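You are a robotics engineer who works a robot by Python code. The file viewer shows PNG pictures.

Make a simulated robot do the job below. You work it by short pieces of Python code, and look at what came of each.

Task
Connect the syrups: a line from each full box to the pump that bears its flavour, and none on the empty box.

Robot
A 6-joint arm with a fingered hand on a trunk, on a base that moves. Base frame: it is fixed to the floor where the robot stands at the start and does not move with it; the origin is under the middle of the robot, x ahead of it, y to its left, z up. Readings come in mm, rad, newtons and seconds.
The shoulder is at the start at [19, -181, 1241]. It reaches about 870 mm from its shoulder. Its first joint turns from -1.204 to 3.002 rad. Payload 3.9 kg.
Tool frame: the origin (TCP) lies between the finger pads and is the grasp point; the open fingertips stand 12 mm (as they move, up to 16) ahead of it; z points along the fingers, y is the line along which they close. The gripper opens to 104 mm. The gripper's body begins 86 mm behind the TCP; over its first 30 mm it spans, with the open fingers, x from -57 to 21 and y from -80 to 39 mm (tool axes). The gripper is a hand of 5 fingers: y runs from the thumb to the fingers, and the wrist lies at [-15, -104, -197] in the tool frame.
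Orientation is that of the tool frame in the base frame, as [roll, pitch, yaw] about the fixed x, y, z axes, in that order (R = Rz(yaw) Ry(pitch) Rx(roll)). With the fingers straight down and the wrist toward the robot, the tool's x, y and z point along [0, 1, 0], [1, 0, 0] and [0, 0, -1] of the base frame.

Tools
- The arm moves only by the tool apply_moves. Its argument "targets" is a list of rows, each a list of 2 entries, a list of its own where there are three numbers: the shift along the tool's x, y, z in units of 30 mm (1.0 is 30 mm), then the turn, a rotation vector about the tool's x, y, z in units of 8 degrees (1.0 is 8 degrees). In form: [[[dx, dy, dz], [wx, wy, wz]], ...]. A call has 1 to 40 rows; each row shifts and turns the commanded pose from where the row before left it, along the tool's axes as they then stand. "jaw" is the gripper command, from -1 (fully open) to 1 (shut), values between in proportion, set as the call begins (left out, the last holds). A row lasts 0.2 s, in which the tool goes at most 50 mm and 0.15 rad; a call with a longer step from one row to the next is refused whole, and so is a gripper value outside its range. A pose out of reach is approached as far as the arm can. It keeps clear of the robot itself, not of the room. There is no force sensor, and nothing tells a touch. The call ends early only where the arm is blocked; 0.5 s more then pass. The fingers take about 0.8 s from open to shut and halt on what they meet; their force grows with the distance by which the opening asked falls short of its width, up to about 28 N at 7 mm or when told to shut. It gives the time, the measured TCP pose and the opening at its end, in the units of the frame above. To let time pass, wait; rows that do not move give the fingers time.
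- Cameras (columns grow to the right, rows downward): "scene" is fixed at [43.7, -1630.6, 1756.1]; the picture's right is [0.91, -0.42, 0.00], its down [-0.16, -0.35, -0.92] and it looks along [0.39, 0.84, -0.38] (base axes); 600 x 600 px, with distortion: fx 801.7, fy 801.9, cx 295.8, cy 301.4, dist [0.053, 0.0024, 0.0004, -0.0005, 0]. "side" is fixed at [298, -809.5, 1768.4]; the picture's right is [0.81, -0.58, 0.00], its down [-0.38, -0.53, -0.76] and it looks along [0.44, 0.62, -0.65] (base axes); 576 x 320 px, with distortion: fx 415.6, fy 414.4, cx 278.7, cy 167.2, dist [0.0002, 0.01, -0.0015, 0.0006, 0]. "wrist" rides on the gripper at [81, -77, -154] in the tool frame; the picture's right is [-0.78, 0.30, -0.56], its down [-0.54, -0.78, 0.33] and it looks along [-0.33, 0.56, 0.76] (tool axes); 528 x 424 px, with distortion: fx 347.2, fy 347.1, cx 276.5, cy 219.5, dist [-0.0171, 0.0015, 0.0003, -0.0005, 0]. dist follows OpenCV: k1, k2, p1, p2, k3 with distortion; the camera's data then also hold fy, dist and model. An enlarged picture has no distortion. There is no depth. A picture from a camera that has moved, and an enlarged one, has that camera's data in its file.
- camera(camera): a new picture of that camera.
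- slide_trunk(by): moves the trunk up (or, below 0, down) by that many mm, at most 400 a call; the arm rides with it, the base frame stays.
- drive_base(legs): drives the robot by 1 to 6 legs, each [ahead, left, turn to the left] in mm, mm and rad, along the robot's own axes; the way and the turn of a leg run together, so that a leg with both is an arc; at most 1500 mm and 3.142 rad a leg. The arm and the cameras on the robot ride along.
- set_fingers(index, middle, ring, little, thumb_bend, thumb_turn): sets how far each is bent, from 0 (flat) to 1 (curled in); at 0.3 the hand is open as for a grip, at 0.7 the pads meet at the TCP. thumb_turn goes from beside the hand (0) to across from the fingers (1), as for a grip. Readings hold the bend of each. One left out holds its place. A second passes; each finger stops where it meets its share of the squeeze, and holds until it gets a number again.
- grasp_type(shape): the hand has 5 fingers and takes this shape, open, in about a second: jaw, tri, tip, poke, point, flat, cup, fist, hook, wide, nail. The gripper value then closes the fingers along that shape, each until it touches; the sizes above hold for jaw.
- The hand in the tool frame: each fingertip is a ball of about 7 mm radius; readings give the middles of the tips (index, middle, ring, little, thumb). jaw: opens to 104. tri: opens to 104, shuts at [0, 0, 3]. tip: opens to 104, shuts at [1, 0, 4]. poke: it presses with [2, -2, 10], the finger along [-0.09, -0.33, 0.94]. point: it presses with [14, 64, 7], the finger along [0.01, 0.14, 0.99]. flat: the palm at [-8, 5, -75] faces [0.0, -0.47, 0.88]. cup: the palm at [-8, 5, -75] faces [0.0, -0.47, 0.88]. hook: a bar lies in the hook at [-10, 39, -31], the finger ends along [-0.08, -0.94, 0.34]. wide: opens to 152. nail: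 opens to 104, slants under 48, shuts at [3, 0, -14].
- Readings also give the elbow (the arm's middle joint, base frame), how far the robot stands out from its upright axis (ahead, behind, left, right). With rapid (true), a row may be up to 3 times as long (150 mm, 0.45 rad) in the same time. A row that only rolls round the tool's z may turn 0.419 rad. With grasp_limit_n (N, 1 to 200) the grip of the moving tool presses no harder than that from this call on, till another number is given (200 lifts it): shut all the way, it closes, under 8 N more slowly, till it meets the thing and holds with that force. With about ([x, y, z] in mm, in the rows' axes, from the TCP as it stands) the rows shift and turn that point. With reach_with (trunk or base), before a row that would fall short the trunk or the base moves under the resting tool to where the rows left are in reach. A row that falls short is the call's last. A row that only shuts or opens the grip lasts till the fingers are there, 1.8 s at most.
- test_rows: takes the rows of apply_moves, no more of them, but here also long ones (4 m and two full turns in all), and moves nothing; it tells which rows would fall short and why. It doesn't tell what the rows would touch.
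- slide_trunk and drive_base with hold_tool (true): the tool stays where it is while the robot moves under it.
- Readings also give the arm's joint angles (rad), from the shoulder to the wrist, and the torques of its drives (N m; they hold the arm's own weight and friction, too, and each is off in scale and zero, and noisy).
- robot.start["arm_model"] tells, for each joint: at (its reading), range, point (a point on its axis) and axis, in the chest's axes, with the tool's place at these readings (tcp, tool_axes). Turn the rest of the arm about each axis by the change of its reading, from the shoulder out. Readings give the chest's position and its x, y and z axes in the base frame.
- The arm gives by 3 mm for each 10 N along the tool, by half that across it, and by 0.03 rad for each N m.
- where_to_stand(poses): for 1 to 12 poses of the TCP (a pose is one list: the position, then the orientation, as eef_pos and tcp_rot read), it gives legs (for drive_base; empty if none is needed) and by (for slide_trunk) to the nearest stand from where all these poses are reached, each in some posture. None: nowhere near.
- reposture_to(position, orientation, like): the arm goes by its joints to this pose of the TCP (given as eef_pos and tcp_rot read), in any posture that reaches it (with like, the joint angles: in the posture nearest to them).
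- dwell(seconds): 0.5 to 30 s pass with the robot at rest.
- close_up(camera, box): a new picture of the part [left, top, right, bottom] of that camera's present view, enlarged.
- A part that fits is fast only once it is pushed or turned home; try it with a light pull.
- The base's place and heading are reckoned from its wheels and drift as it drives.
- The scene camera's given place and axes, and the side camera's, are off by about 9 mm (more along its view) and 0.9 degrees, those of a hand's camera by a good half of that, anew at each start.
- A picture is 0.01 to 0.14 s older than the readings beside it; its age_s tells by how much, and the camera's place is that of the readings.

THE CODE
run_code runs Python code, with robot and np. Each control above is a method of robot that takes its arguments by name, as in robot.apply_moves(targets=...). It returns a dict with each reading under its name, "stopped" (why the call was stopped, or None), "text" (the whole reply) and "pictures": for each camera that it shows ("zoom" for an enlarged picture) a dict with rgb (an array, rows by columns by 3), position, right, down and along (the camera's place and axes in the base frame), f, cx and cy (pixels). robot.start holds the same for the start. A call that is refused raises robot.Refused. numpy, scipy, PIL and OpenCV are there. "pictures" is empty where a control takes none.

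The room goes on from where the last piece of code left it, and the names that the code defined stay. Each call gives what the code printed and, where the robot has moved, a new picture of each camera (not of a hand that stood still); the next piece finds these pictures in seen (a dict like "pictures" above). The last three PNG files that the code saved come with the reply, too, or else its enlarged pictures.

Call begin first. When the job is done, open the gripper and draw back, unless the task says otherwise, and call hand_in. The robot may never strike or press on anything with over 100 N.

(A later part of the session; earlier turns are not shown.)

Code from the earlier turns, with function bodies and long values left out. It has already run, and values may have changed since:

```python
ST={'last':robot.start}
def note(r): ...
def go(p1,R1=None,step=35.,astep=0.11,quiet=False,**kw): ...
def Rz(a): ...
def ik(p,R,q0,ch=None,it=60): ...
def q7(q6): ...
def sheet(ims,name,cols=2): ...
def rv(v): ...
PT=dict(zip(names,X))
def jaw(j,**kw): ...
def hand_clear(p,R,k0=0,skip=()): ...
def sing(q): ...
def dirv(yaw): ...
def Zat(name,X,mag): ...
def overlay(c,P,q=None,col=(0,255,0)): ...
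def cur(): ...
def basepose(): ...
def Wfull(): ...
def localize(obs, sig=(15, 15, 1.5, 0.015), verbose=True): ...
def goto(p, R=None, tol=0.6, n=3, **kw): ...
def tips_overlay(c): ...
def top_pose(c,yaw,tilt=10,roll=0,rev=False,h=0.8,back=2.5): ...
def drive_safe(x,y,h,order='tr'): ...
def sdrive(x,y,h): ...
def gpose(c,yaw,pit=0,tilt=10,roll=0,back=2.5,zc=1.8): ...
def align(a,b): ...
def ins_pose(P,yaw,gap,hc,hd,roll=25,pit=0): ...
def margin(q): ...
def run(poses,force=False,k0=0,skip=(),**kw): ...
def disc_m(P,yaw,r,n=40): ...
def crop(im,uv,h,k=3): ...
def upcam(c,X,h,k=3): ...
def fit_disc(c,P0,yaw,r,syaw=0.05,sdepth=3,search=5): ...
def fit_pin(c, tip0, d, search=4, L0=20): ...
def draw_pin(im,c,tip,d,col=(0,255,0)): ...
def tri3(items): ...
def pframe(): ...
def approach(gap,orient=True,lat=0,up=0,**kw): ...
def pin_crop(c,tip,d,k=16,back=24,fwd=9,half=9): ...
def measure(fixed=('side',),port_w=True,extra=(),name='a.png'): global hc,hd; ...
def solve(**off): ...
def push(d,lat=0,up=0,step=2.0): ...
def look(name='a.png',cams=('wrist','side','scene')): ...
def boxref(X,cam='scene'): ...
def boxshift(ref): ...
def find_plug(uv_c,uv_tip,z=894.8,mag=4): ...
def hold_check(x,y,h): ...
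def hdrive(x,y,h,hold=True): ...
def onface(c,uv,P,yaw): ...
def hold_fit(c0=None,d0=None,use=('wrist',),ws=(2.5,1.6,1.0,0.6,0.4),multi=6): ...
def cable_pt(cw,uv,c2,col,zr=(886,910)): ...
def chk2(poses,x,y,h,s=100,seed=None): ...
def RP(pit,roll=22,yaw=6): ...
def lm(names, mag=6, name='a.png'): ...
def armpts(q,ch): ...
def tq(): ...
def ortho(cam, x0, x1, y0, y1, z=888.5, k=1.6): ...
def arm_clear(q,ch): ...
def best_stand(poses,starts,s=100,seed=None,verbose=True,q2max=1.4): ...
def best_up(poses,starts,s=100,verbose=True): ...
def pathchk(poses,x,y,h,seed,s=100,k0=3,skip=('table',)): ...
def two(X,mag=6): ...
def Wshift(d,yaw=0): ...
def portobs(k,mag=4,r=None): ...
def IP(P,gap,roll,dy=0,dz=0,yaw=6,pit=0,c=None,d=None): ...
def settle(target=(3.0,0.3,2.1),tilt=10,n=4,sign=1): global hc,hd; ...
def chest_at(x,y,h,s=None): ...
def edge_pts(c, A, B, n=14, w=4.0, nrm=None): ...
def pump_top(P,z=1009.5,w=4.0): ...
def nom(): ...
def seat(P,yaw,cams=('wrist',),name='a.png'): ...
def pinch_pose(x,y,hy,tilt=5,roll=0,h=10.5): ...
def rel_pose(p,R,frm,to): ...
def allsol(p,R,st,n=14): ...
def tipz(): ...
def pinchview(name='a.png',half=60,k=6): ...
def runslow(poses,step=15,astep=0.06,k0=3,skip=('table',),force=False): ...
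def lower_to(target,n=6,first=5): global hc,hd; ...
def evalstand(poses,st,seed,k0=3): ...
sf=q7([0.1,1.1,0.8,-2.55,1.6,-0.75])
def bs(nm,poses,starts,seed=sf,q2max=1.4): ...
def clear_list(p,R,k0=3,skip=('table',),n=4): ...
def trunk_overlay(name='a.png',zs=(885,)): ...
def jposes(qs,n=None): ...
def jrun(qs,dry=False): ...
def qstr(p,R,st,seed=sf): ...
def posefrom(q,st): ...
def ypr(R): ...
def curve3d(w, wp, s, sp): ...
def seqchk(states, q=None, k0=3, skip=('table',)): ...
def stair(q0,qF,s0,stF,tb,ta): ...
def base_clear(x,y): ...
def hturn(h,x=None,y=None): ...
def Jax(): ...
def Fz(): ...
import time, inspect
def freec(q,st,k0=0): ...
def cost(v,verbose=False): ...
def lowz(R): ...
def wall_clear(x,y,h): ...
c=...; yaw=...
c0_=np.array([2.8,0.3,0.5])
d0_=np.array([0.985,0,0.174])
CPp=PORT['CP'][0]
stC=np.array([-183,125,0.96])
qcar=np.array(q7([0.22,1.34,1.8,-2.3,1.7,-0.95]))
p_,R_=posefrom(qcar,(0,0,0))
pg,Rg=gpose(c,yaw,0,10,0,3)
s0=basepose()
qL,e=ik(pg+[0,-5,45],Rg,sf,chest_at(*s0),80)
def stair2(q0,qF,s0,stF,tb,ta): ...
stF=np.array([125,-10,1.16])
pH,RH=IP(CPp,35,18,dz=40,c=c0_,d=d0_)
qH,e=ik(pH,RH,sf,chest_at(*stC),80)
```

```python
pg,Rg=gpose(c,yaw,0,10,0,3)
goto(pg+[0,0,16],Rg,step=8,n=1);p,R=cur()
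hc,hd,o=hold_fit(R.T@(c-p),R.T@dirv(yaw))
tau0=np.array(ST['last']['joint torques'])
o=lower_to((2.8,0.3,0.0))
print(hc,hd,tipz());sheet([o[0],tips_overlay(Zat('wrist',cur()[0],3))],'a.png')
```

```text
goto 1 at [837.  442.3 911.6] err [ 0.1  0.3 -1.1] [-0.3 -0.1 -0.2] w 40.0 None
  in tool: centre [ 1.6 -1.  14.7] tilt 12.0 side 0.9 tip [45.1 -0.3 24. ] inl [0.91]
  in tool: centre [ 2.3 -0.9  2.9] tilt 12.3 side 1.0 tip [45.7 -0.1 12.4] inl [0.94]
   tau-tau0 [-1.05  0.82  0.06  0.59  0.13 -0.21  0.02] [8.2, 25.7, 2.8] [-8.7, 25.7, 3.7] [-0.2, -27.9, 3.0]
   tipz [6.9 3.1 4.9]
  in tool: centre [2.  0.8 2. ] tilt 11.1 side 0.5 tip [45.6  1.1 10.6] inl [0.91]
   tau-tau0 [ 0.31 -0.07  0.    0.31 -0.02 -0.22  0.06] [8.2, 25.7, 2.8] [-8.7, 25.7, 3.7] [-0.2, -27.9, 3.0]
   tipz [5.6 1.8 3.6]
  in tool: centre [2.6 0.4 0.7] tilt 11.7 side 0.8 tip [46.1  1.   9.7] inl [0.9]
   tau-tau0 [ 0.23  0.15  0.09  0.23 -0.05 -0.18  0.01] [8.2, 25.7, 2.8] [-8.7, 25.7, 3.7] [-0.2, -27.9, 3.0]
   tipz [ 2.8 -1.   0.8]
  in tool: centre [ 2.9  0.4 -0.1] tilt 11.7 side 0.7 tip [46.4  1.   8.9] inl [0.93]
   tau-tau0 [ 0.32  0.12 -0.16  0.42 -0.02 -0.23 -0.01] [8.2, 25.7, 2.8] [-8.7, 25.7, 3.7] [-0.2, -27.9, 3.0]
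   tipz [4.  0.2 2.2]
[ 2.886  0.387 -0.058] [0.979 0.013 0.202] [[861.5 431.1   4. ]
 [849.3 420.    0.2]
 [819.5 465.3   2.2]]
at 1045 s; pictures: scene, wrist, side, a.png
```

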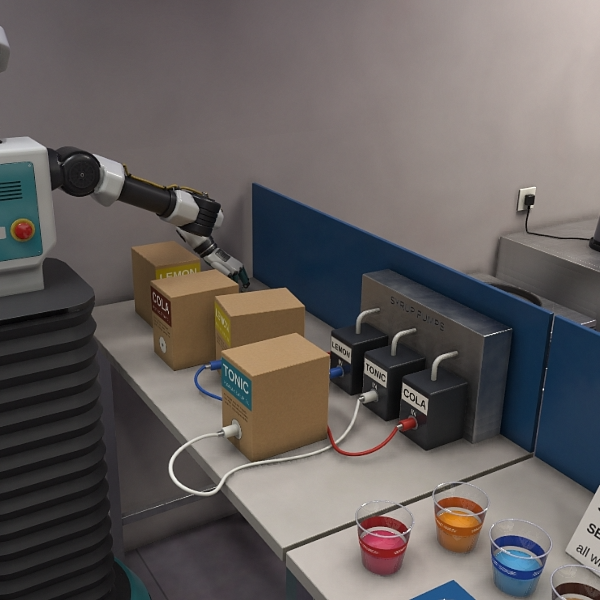

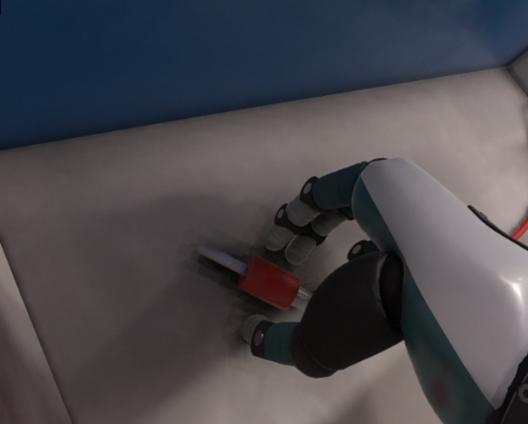

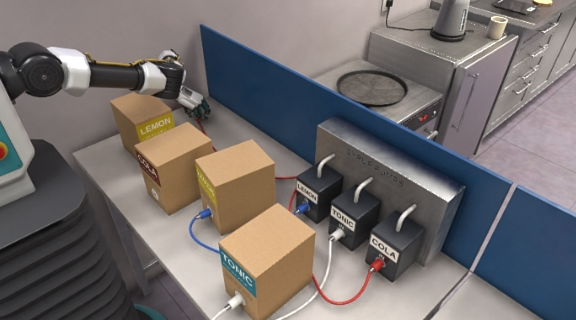

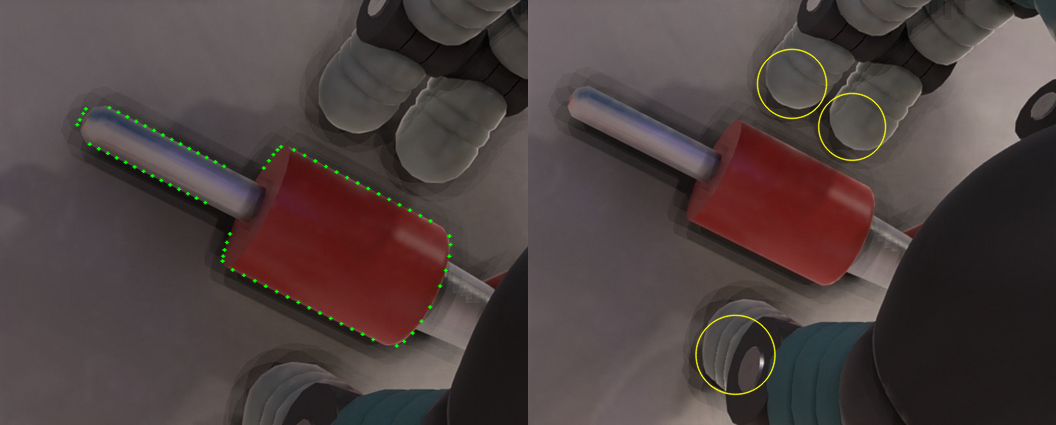

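```python
jaw(1.0,grasp_limit_n=18)
p,R=cur();go(p+[0,-2,20],R,step=7,quiet=True);print(ST['last']['grip_width']);tq()
hc,hd,o=hold_fit(hc,hd);sheet([o[0],tips_overlay(Zat('wrist',cur()[0],3))],'a.png')
```

```text
jaw 1.0 w 15.9 [0.65, 0.64, 0.95, 0.96, 0.63, 1.0] [[9.7, 12.4, 5.1], [-8.9, 15.3, 4.1], [-25.3, -6.5, -55.1], [-36.8, -9.0, -61.5], [-1.5, -20.8, 3.3]]
15.2
   tau-tau0 [-0.14  0.2  -0.04 -0.21 -0.03 -0.07 -0.06] [8.7, 13.2, 3.7] [-9.0, 14.3, 2.2] [-0.2, -16.6, 3.2]
  in tool: centre [1.4 0.5 1.9] tilt 8.3 side -2.0 tip [45.4 -1.1  8.4] inl [0.74]
at 1047 s; pictures: scene, wrist, side, a.png
```

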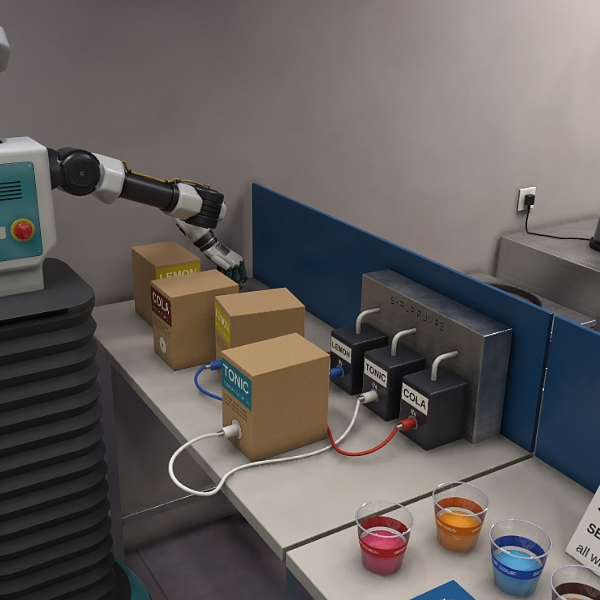

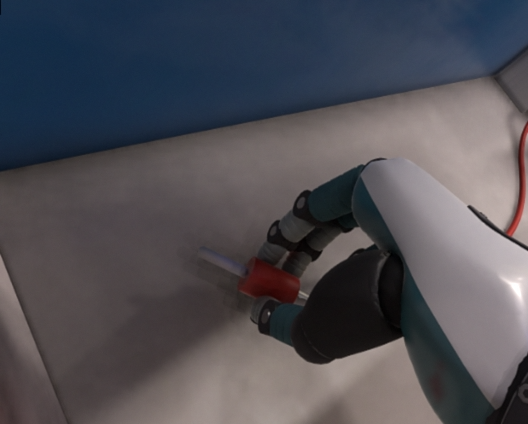

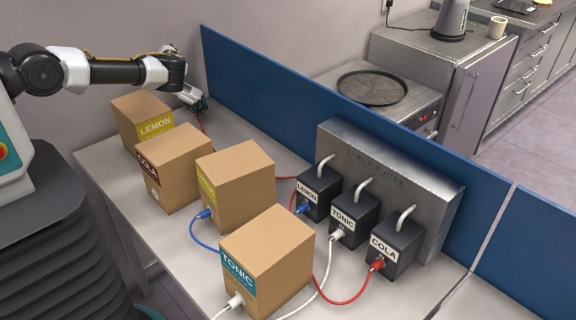

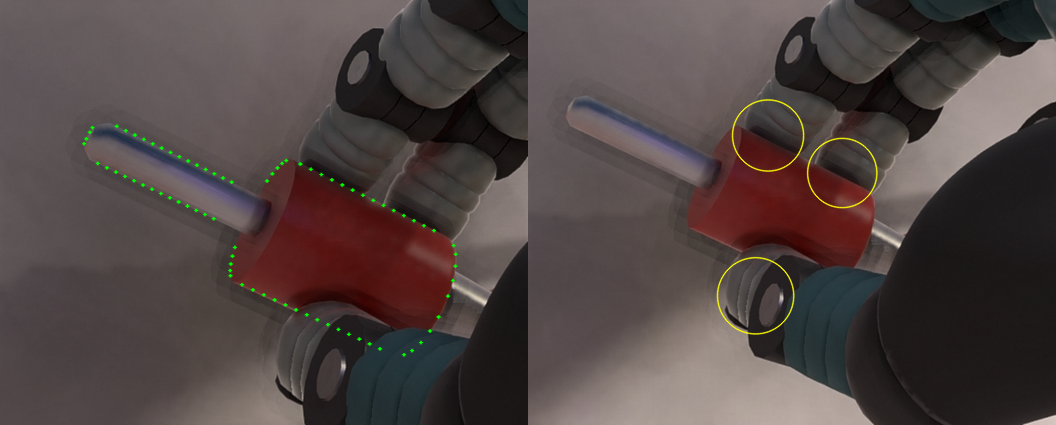

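```python
p,R=cur();go(p+[0,-3,25],R,step=10,quiet=True)
qL=np.array(ST['last']['joint angles']);s0=basepose();stF=np.array([125,-10,1.16])
def leg(st):
    b=basepose();d=Rz(-np.degrees(b[2]))[:2,:2]@(np.array(st[:2])-b[:2]);th=st[2]-b[2]
    if abs(th)>1e-3: d=np.linalg.solve(np.array([[np.sin(th),-(1-np.cos(th))],[1-np.cos(th),np.sin(th)]])/th,d)
    r=note(robot.drive_base(legs=[[float(d[0]),float(d[1]),float(th)]]));print('  base',basepose().round(2),'tool',cur()[0].round(1),'w',r['grip_width'],r['stopped']);return not r['stopped']
ok=leg(s0+(stF-s0)*0.42) and jrun([qL+(qcar-qL)*0.45]);print(ST['last']['grip_width'])
sheet([Zat('side',[820,200,930],2)['rgb']],'a.png',1)
```

```text
base [151.3   86.94   1.45] tool [863.2 233.7 941.8] w 14.4 None
6 rows; min clearance (58.6, 'wrist', 'far')
every row is in reach
fingertips at the last pose, as now bent (base frame): [[818.0, 323.0, 1008.0], [807.0, 311.0, 1005.0], [777.0, 292.0, 1069.0], [767.0, 285.0, 1071.0], [791.0, 338.0, 1012.0]]
[-0.003, 1.312, 0.0, 1.478, -2.353, 1.623, -0.909] [ 794.  358. 1016.] [-453.0, 5.0]
14.1
at 1052 s; pictures: scene, wrist, side, a.png
```

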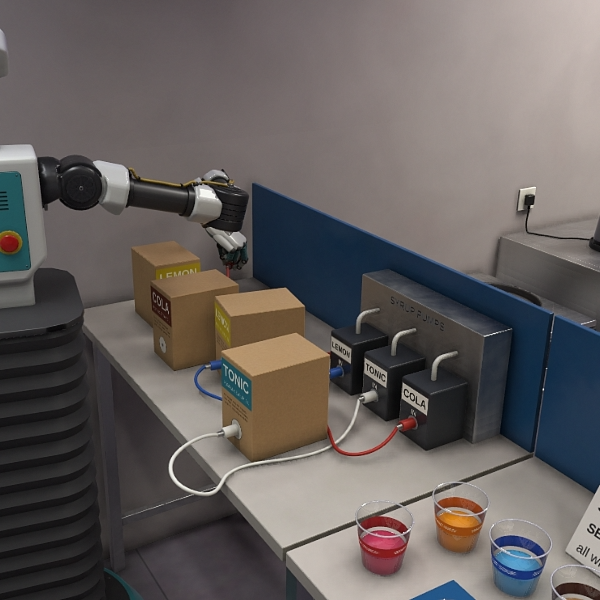

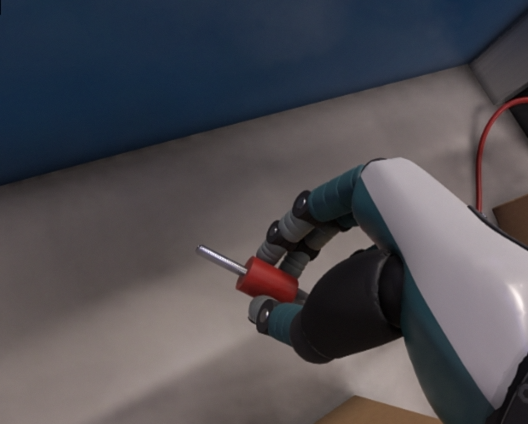

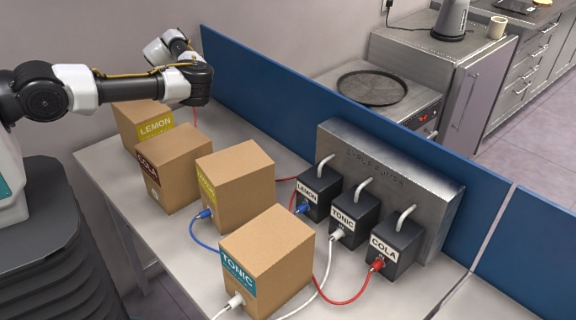

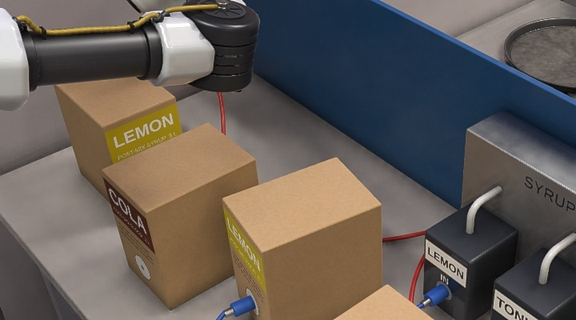

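```python
hc,hd,o=hold_fit(hc,hd);print(ST['last']['fingertips'])
ok=leg(s0+(stF-s0)*0.8) and jrun([qcar]);print(ST['last']['grip_width'])
if ok and ST['last']['grip_width']>12.8:
    b=basepose();p,R=cur();off=Rz(np.degrees(1.0-b[2]))@(p-np.r_[b[:2],0]);tgt=np.array([790,30])-off[:2];print(tgt)
    leg([tgt[0],tgt[1],1.0])
hc,hd,o=hold_fit(hc,hd)
sheet([Zat('side',[750,50,1000],2)['rgb'],o[0]],'a.png',2)
```

```text
in tool: centre [2.  0.5 2.7] tilt 8.9 side -0.9 tip [46.  -0.2  9.5] inl [0.88]
[[8.7, 13.2, 3.7], [-8.5, 14.2, 3.3], [-24.6, -3.6, -66.6], [-37.0, -5.6, -70.7], [1.1, -16.2, 2.6]]
  base [131.41  19.67   1.26] tool [ 815.8  166.5 1016.7] w 14.7 None
5 rows; min clearance (67.3, 'palm2', 'cola')
every row is in reach
fingertips at the last pose, as now bent (base frame): [[762.0, 240.0, 1127.0], [750.0, 226.0, 1119.0], [723.0, 193.0, 1178.0], [714.0, 184.0, 1177.0], [734.0, 251.0, 1132.0]]
[0.218, 1.342, 0.0, 1.794, -2.3, 1.695, -0.949] [ 741.  271. 1133.] [-453.0, 5.0]
14.7
[136.17  -56.034]
  base [132.51 -57.53   1.01] tool [ 788.3   34.6 1133.8] w 14.6 None
  in tool: centre [1.2 0.2 2.3] tilt 10.9 side -1.5 tip [44.8 -0.9 10.7] inl [0.89]
at 1057 s; pictures: scene, wrist, side, a.png
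```

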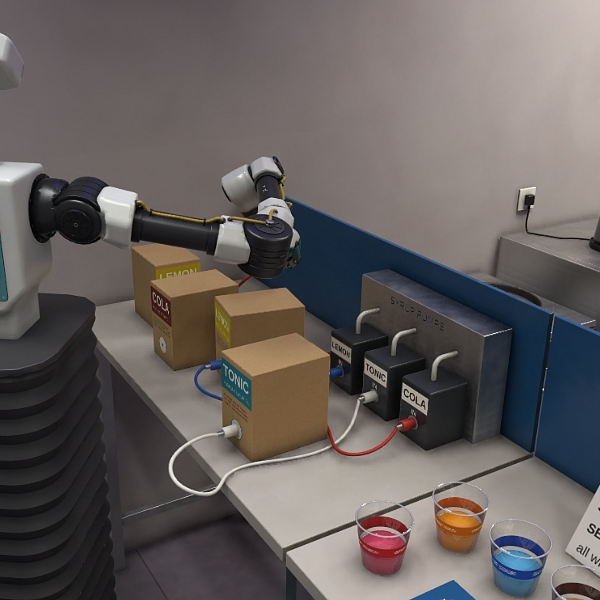

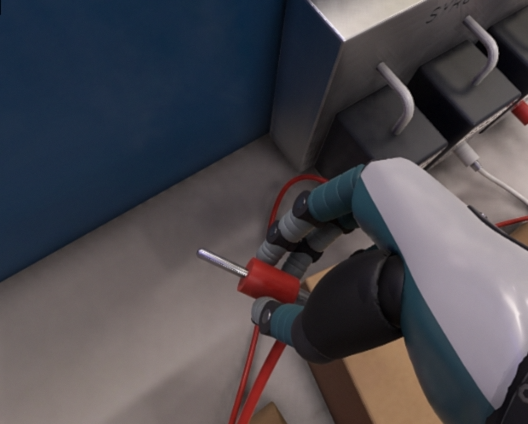

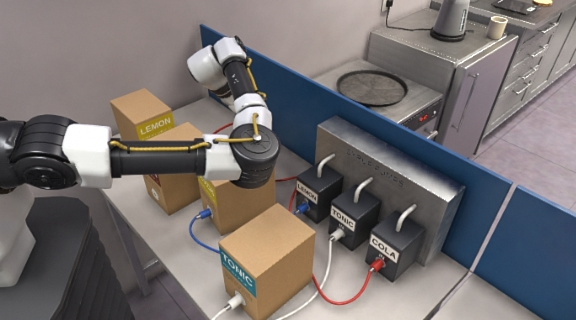

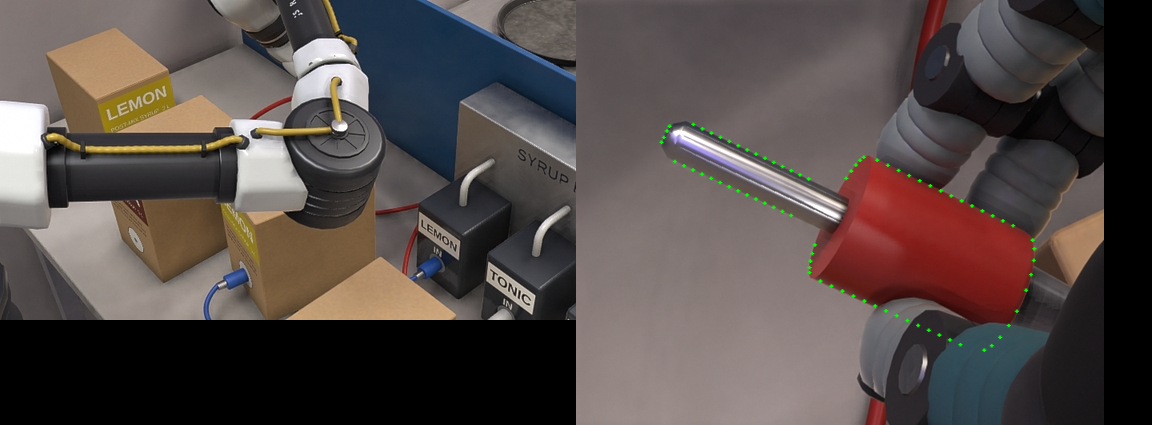

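```python
b=basepose();tau0=np.array(ST['last']['joint torques'])
for d in ((-40,-80),(-150,-70)):
    st=b+[d[0],d[1],0];p,R=posefrom(qcar,st);print(p.round(),hand_clear(p,R),arm_clear(qcar,chest_at(*st)),round(base_clear(*st[:2])))
leg(b+[-40,-80,0]);tq();w1=Wfull()['rgb'];s1=Zat('side',[700,50,1000],2)['rgb']
leg(b+[-140,-75,0]);tq();w2=Wfull()['rgb'];s2=Zat('side',[700,50,1000],2)['rgb']
sheet([w1,s1,w2,s2],'a.png',2)
```

```text
[ 738.  -49. 1134.] (46.5, 'tm', 'lemon') (147.8, 'up', 'tonic') 172
[ 628.  -39. 1134.] (46.5, 'tm', 'lemon') (171.5, 'up', 'tonic') 281
  base [  96.58 -139.19    1.01] tool [ 749.2  -46.4 1133.9] w 14.6 None
   tau-tau0 [ 0.05 -0.17 -0.05  0.08  0.01  0.01 -0.04] [7.3, 13.2, 4.6] [-10.0, 13.2, 2.9] [-0.8, -17.0, 2.3]
  base [  -4.28 -131.21    1.01] tool [ 645.6  -39.8 1132.1] w 14.6 None
   tau-tau0 [-1.01  0.89 -0.35 -0.07  0.19 -0.19 -0.07] [7.3, 13.2, 4.6] [-10.0, 13.2, 2.9] [-0.8, -17.0, 2.3]
at 1061 s; pictures: scene, wrist, side, a.png
```

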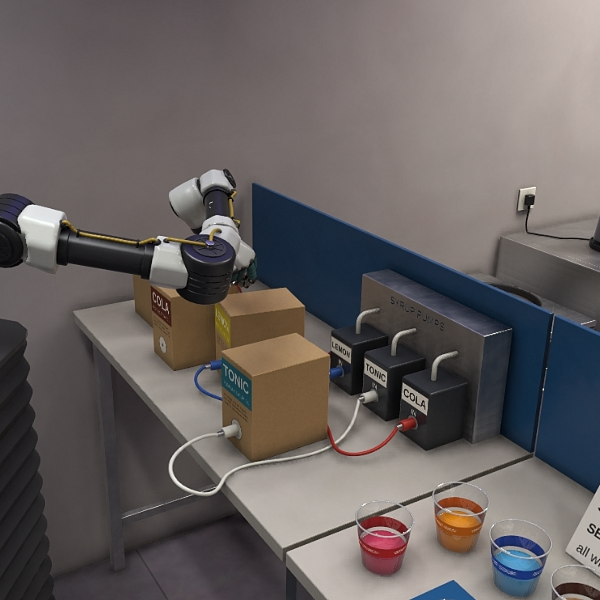

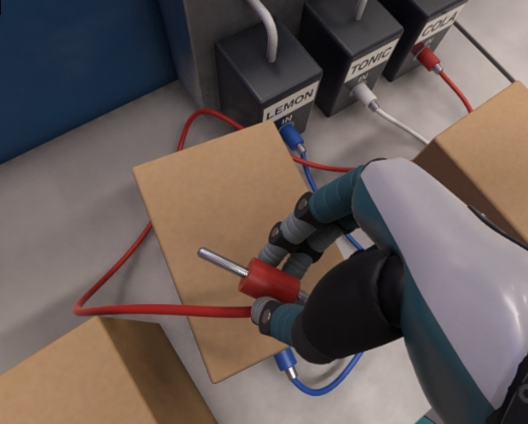

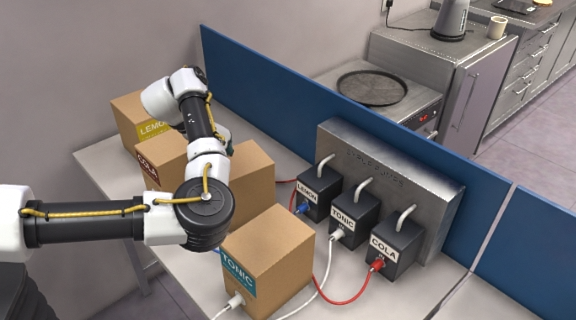

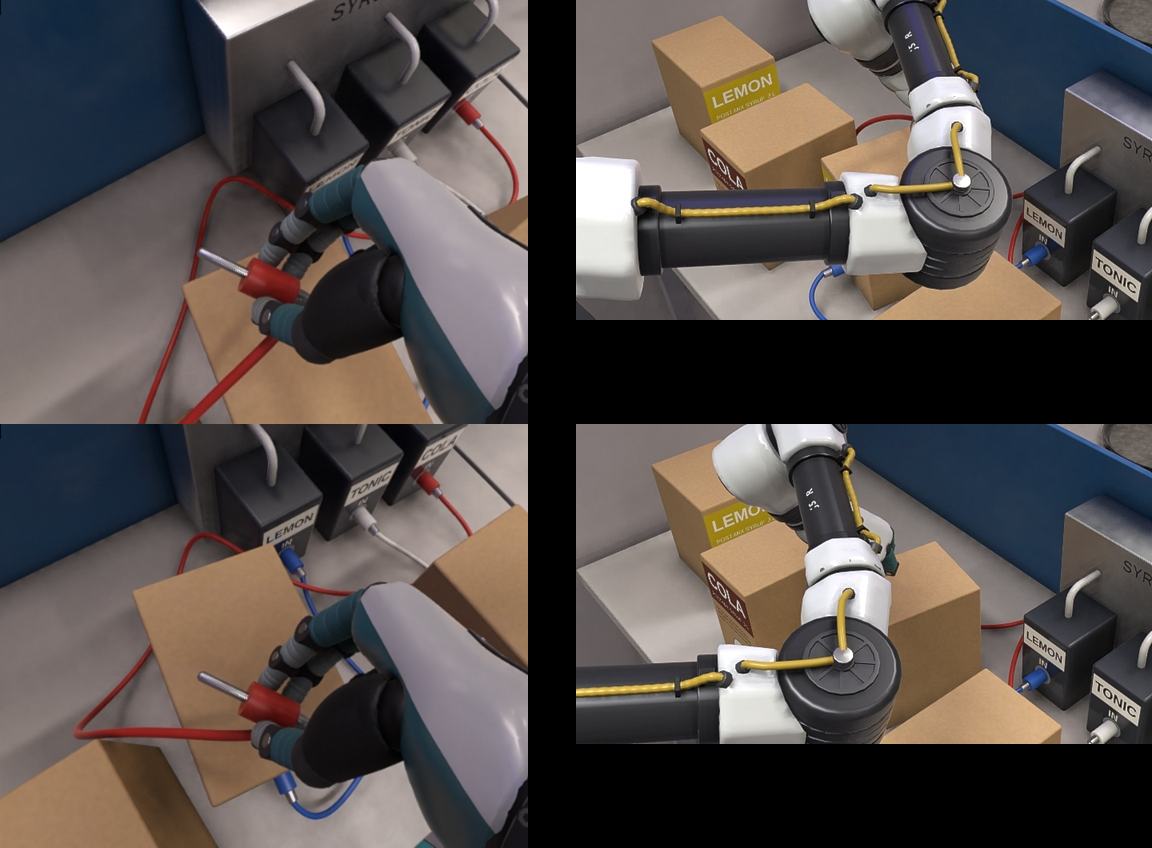

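```python
b=basepose()
leg(b+[-100,5,0]);tq();w1=Wfull()['rgb'];s1=Zat('scene',[620,30,1000],3)['rgb']
sheet([w1,s1],'a.png',2)
```

```text
base [-106.11 -124.95    1.01] tool [ 545.8  -34.5 1133.1] w 14.9 None
   tau-tau0 [-0.94  0.87 -0.1  -0.47  0.15 -0.17 -0.03] [7.3, 13.2, 4.6] [-9.0, 13.1, 3.1] [-0.8, -17.0, 2.3]
at 1063 s; pictures: scene, wrist, side, a.png
```

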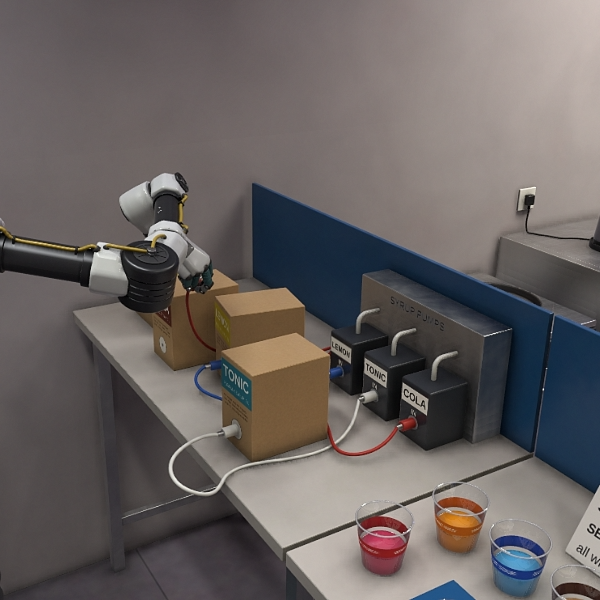

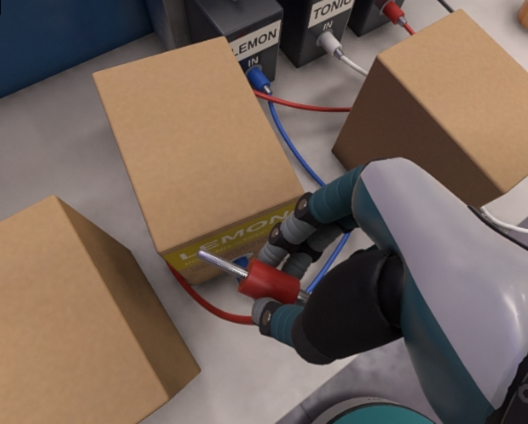

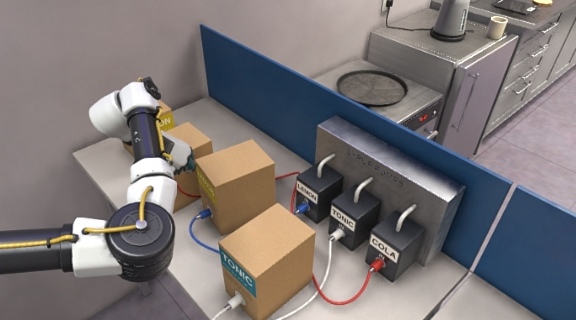

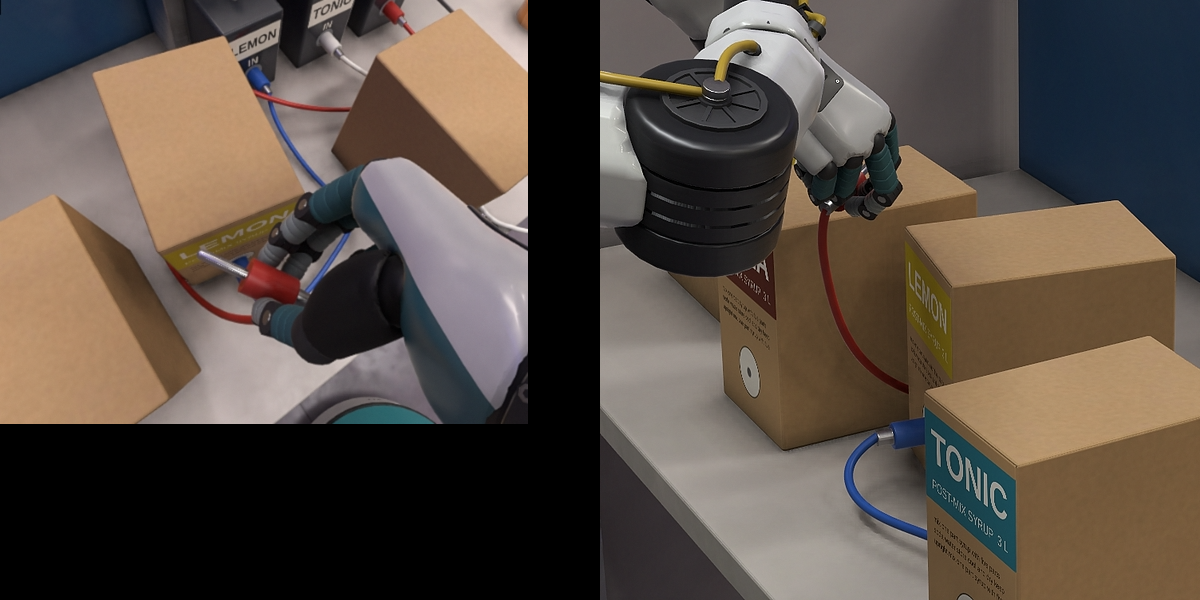

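```python
leg([-212,-70,1.0]);tq()
hc_,hd_=hc,hd
pH,RH=IP(CPp,35,18,dz=40);qH,e=ik(pH,RH,sf,chest_at(*stC),80)
s0=basepose();stC2=stC+[-25,0,0];q0=np.array(ST['last']['joint angles'])
stair2(q0,qH,s0,stC2,[0.2,0.6,1.0],[0.4,0.75,1.0])
L=lm(['CtFL','CbFR','LtFL','CtBR'],mag=4)
```

```text
base [-209.87  -73.22    1.  ] tool [ 441.3   12.  1133. ] w 14.5 None
   tau-tau0 [-0.95  0.8  -0.2  -0.03  0.16 -0.19 -0.06] [7.3, 13.2, 4.6] [-8.5, 12.8, 2.5] [-0.8, -17.0, 2.3]
[-209.49  -33.58    0.99] [ 439.   42. 1133.] [39.3 25.8 14.7] (81.9, 'ti', 'cola') (274.8, 'el', 'tonic') 44 229
[-209.49  -33.58    0.99] [ 433.   14. 1066.] [26.8 19.6 18.4] (68.3, 'ti', 'cola') (224.9, 'fore', 'cola') 49 229
[-208.75   45.71    0.98] [ 435.   83. 1066.] [25.9 19.6 18.4] (51.5, 'pipI', 'cola') (218.1, 'fore', 'cola') 49 150
[-208.75   45.71    0.98] [ 423.   50. 1009.] [14.  14.  19.1] (51.5, 'pipI', 'cola') (167.6, 'fore', 'cola') 54 150
[-208.    125.      0.96] [ 424.  120. 1009.] [13.1 14.  19.1] (66.6, 'pipI', 'cola') (163.2, 'fore', 'cola') 54 71
[-208.    125.      0.96] [411.  91. 970.] [ 4.4 10.4 18.1] (66.6, 'pipI', 'cola') (130.7, 'fore', 'cola') 57 71
CtFL [141.6 211.7] px/mm 4.6
CbFR [264.5 212. ] px/mm 3.0
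LtFL [265.4 213.5] px/mm 4.2
CtBR [266.  213.9] px/mm 3.7
at 1065 s; pictures: scene, wrist, side, a.png
```

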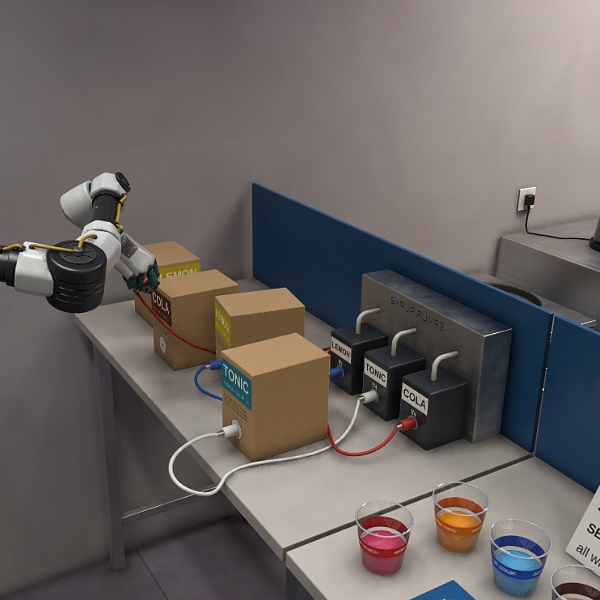

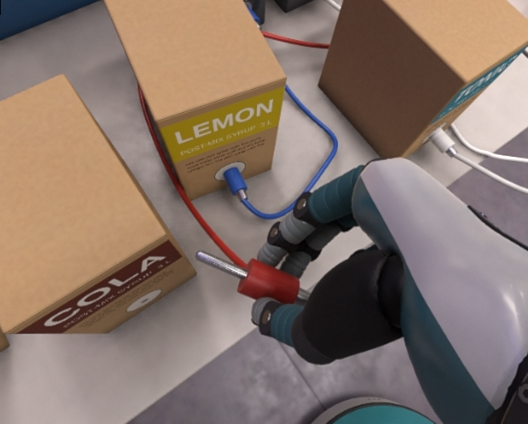

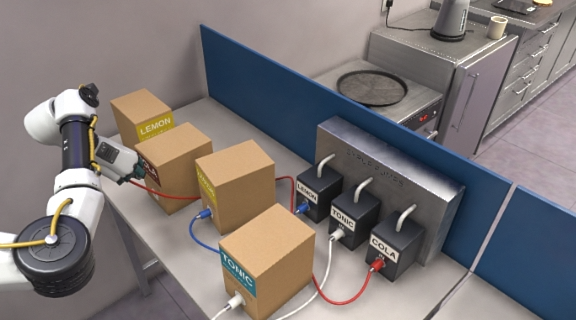

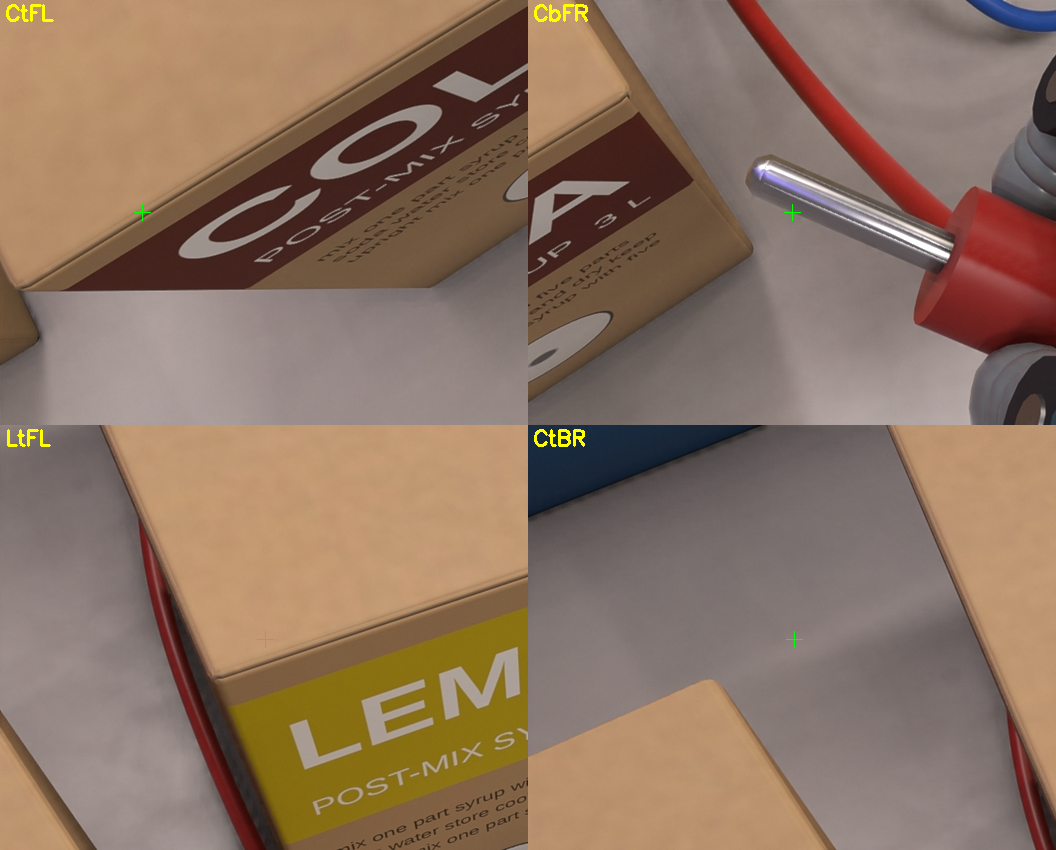

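```python
localize([(L['CbFR'][0],np.array([225,253.]),PT['CbFR']),(L['LtFL'][0],np.array([214,252.]),PT['LtFL']),(L['CtFL'][0],np.array([21,289.]),np.array([510.7,160.3,1069.7]))],sig=(20,20,1.0,0.02))
s0=basepose();print(s0)
for b_,a_ in ((0.15,0.4),(0.55,0.75),(0.92,1.0)):
    if not (leg(s0+(stC2-s0)*b_) and jrun([q0+(qH-q0)*a_])):break
    tq()
    if ST['last']['grip_width']<12.8:break
hc,hd,o=hold_fit(hc,hd)
sheet([Zat('scene',[470,70,950],3.5)['rgb'],Zat('side',[470,70,950],3)['rgb'],o[0]],'a.png',3)
```

```text
loc shift [  5.9 -18.1  -1.1] yaw 1.15 res mm [-0.2 -0.8 -0.5  1.4  0.5 -0.4]
[-202.08  -104.404    1.018]
  base [-204.6   -67.17    1.01] tool [ 446.    23.8 1131.2] w 14.5 None
2 rows; min clearance (68.0, 'ti', 'cola')
every row is in reach
fingertips at the last pose, as now bent (base frame): [[451.0, -19.0, 1057.0], [437.0, -25.0, 1053.0], [403.0, -44.0, 1114.0], [390.0, -48.0, 1115.0], [431.0, 3.0, 1064.0]]
[0.101, 1.293, 0.0, 1.703, -2.278, 1.681, -0.815] [ 443.   -6. 1063.] [-453.0, 5.0]
   tau-tau0 [-0.3   0.7  -0.17  0.2   0.14  0.13 -0.04] [7.3, 13.2, 4.6] [-8.5, 12.8, 2.5] [0.2, -17.2, 2.4]
  base [-201.35   20.51    0.99] tool [ 442.3   68.8 1063.2] w 14.5 None
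2 rows; min clearance (60.4, 'pipI', 'cola')
every row is in reach
fingertips at the last pose, as now bent (base frame): [[438.0, 16.0, 1000.0], [423.0, 14.0, 997.0], [391.0, 2.0, 1062.0], [379.0, 1.0, 1064.0], [424.0, 42.0, 1009.0]]
[-0.005, 1.258, 0.0, 1.634, -2.255, 1.67, -0.682] [ 431.   32. 1007.] [-453.0, 5.0]
   tau-tau0 [-0.97  0.78 -0.12  0.91  0.17  0.24 -0.04] [7.3, 13.2, 4.6] [-8.7, 12.9, 3.1] [0.2, -17.2, 2.4]
  base [-212.36  104.36    0.97] tool [ 424.7  105.3 1006.2] w 14.4 None
2 rows; min clearance (68.1, 'tm', 'table')
every row is in reach
fingertips at the last pose, as now bent (base frame): [[419.0, 58.0, 960.0], [402.0, 58.0, 958.0], [375.0, 53.0, 1025.0], [362.0, 53.0, 1028.0], [410.0, 86.0, 969.0]]
[-0.089, 1.237, 0.0, 1.583, -2.229, 1.653, -0.592] [411.  75. 969.] [-453.0, 5.0]
   tau-tau0 [-1.56  1.19 -0.14  0.73  0.22  0.36 -0.04] [7.3, 13.2, 4.6] [-8.7, 12.9, 3.1] [0.2, -17.2, 2.4]
  in tool: centre [1.1 0.2 2.9] tilt 11.3 side -2.5 tip [44.6 -1.8 11.6] inl [0.9]
at 1074 s; pictures: scene, wrist, side, a.png
```

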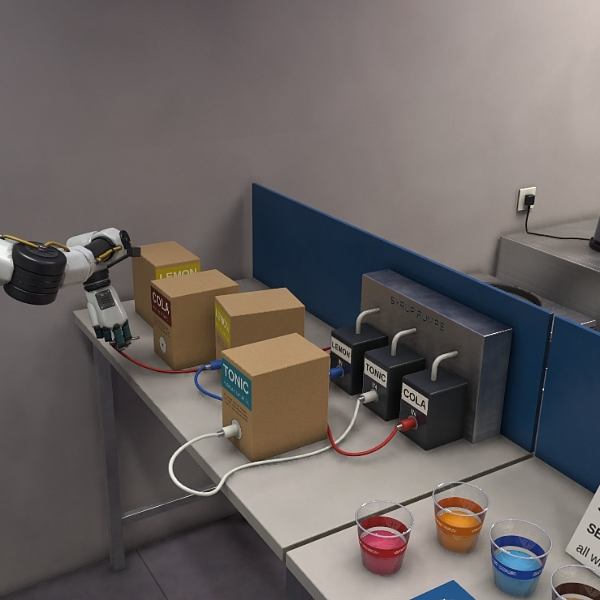

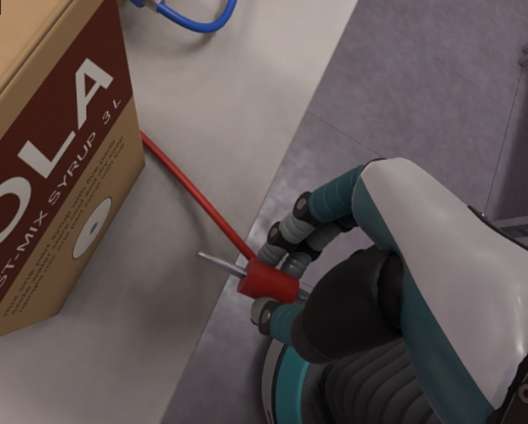

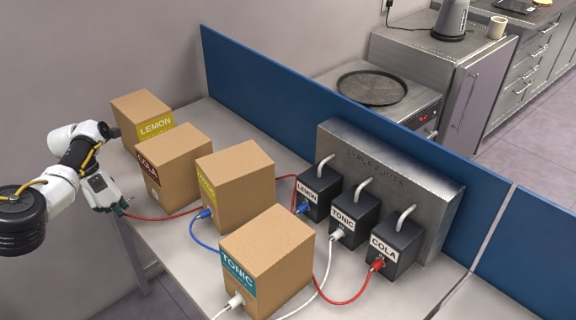

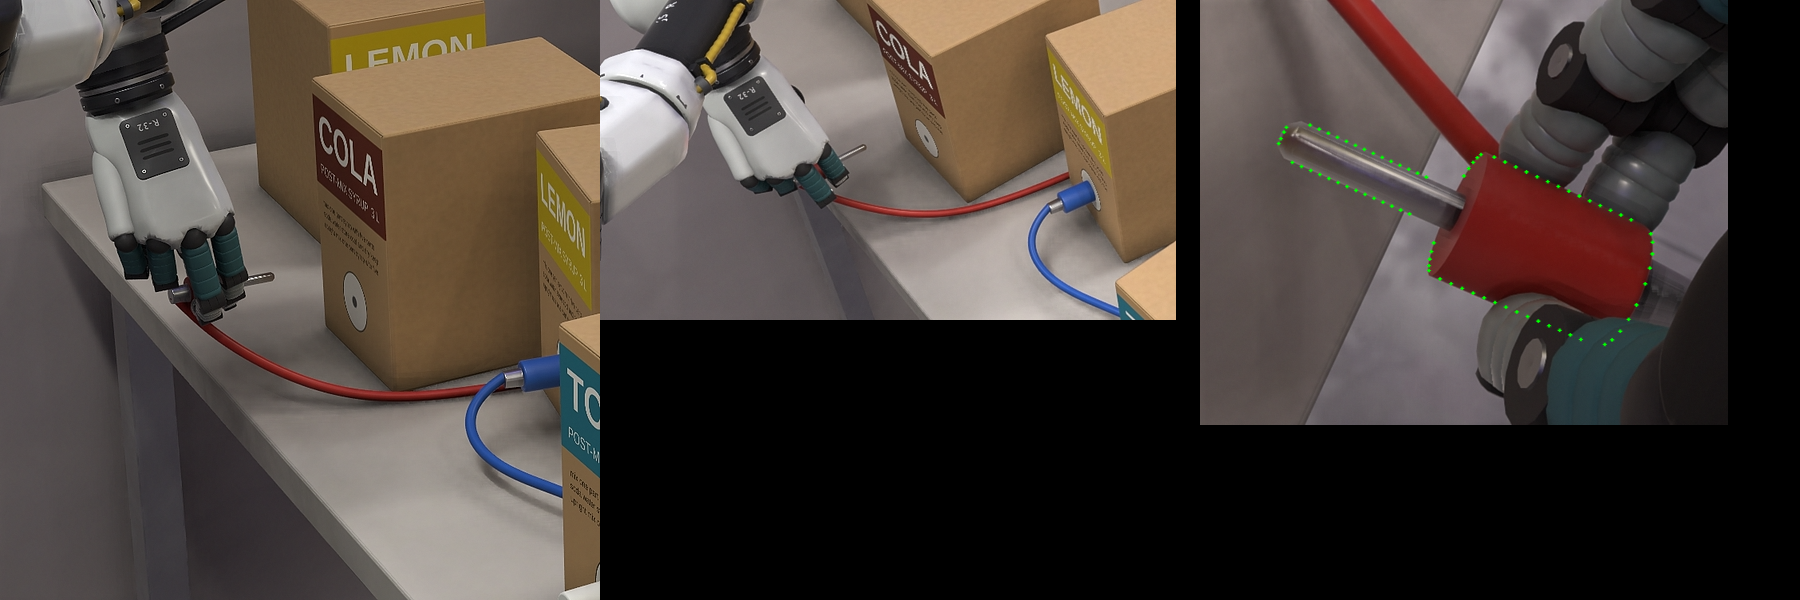

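```python
cw=Zat('wrist',CPp,3)
P,yw,fr=fit_disc(cw,CPp,6,20.1,syaw=3,sdepth=5,search=12) if 'search' in inspect.signature(fit_disc).parameters else None
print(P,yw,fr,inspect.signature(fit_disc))
L=lm(['CbFR'],mag=4,name='b.png')
sheet([overlay(cw,disc_m(P,yw,20.1)[0])],'a.png',1)
hc_,hd_=hc,hd;b=basepose()
for st in (b,stC,np.array([-190,115,0.98])):
    seqchk([(None,None,st),(*IP(CPp,35,18),st),(*IP(CPp,-31,18),st)]);print()
```

```text
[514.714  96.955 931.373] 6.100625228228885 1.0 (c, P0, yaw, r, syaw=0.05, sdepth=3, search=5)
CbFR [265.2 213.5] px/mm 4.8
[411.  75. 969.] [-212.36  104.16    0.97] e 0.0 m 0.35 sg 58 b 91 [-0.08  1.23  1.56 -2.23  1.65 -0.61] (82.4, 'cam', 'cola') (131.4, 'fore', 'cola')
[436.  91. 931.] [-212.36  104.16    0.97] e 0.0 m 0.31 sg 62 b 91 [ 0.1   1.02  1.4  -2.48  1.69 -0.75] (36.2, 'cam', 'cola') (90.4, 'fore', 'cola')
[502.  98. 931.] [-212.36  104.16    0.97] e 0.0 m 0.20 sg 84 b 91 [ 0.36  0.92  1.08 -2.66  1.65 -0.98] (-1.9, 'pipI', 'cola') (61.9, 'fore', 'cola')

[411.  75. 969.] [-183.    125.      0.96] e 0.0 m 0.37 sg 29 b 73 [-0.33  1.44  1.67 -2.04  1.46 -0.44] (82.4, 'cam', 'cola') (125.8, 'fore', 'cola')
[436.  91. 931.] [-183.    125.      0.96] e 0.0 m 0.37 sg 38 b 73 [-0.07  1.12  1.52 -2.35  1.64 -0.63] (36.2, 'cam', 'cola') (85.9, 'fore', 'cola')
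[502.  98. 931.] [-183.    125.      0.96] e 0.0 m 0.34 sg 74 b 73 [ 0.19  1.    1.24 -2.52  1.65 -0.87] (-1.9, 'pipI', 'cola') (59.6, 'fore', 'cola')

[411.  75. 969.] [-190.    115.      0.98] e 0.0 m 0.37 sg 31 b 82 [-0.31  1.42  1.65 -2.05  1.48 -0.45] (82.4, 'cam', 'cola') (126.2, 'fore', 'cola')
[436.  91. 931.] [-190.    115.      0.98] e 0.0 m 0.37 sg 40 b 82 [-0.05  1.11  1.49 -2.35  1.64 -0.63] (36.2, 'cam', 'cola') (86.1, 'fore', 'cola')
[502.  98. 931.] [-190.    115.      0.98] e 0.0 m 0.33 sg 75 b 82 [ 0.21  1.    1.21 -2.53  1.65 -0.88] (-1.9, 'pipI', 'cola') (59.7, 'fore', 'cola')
at 1074 s; pictures: b.png, a.png
```

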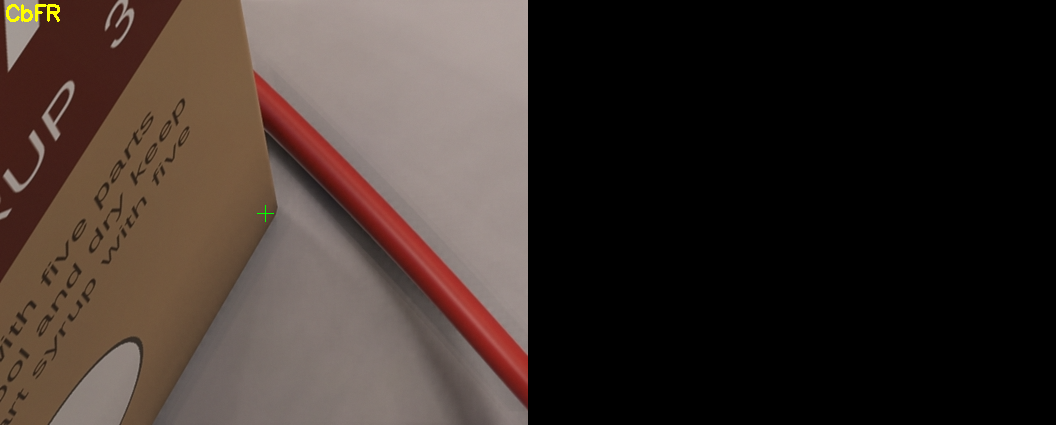

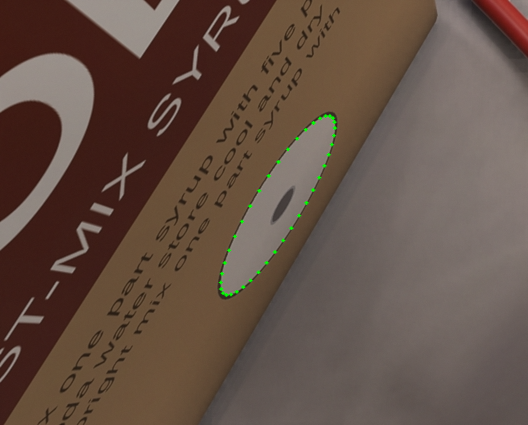

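```python
G=dict(P=np.array([515.7,97.0,927.8]),yaw=6,r=20.1,tipoff=np.zeros(3))
runslow([IP(G['P'],45,18,dz=10),IP(G['P'],19,18)],step=8);tq()
measure(fixed=('scene',),port_w=True,extra=('side',))
```

```text
at [451.4  90.9 929.9] err [ 0.4  1.3 -0.4] w 14.7 [0.127, 1.012, 0.0, 1.358, -2.494, 1.689, -0.782] None
   tau-tau0 [-0.93  1.44 -0.26  2.47  0.24  0.14  0.06] [7.3, 13.2, 4.6] [-8.7, 12.9, 3.1] [0.2, -17.2, 2.4]
  in tool: centre [1.  0.2 3. ] tilt 11.0 side -2.6 tip [44.6 -1.7 11.4] inl [0.9]
  port by wrist [515.73  97.75 928.8 ] yaw 6.27 1.0
   scene port [515.48  97.48 928.57] 1.0
at 1076 s; pictures: scene, wrist, side, a.png, b.png
```

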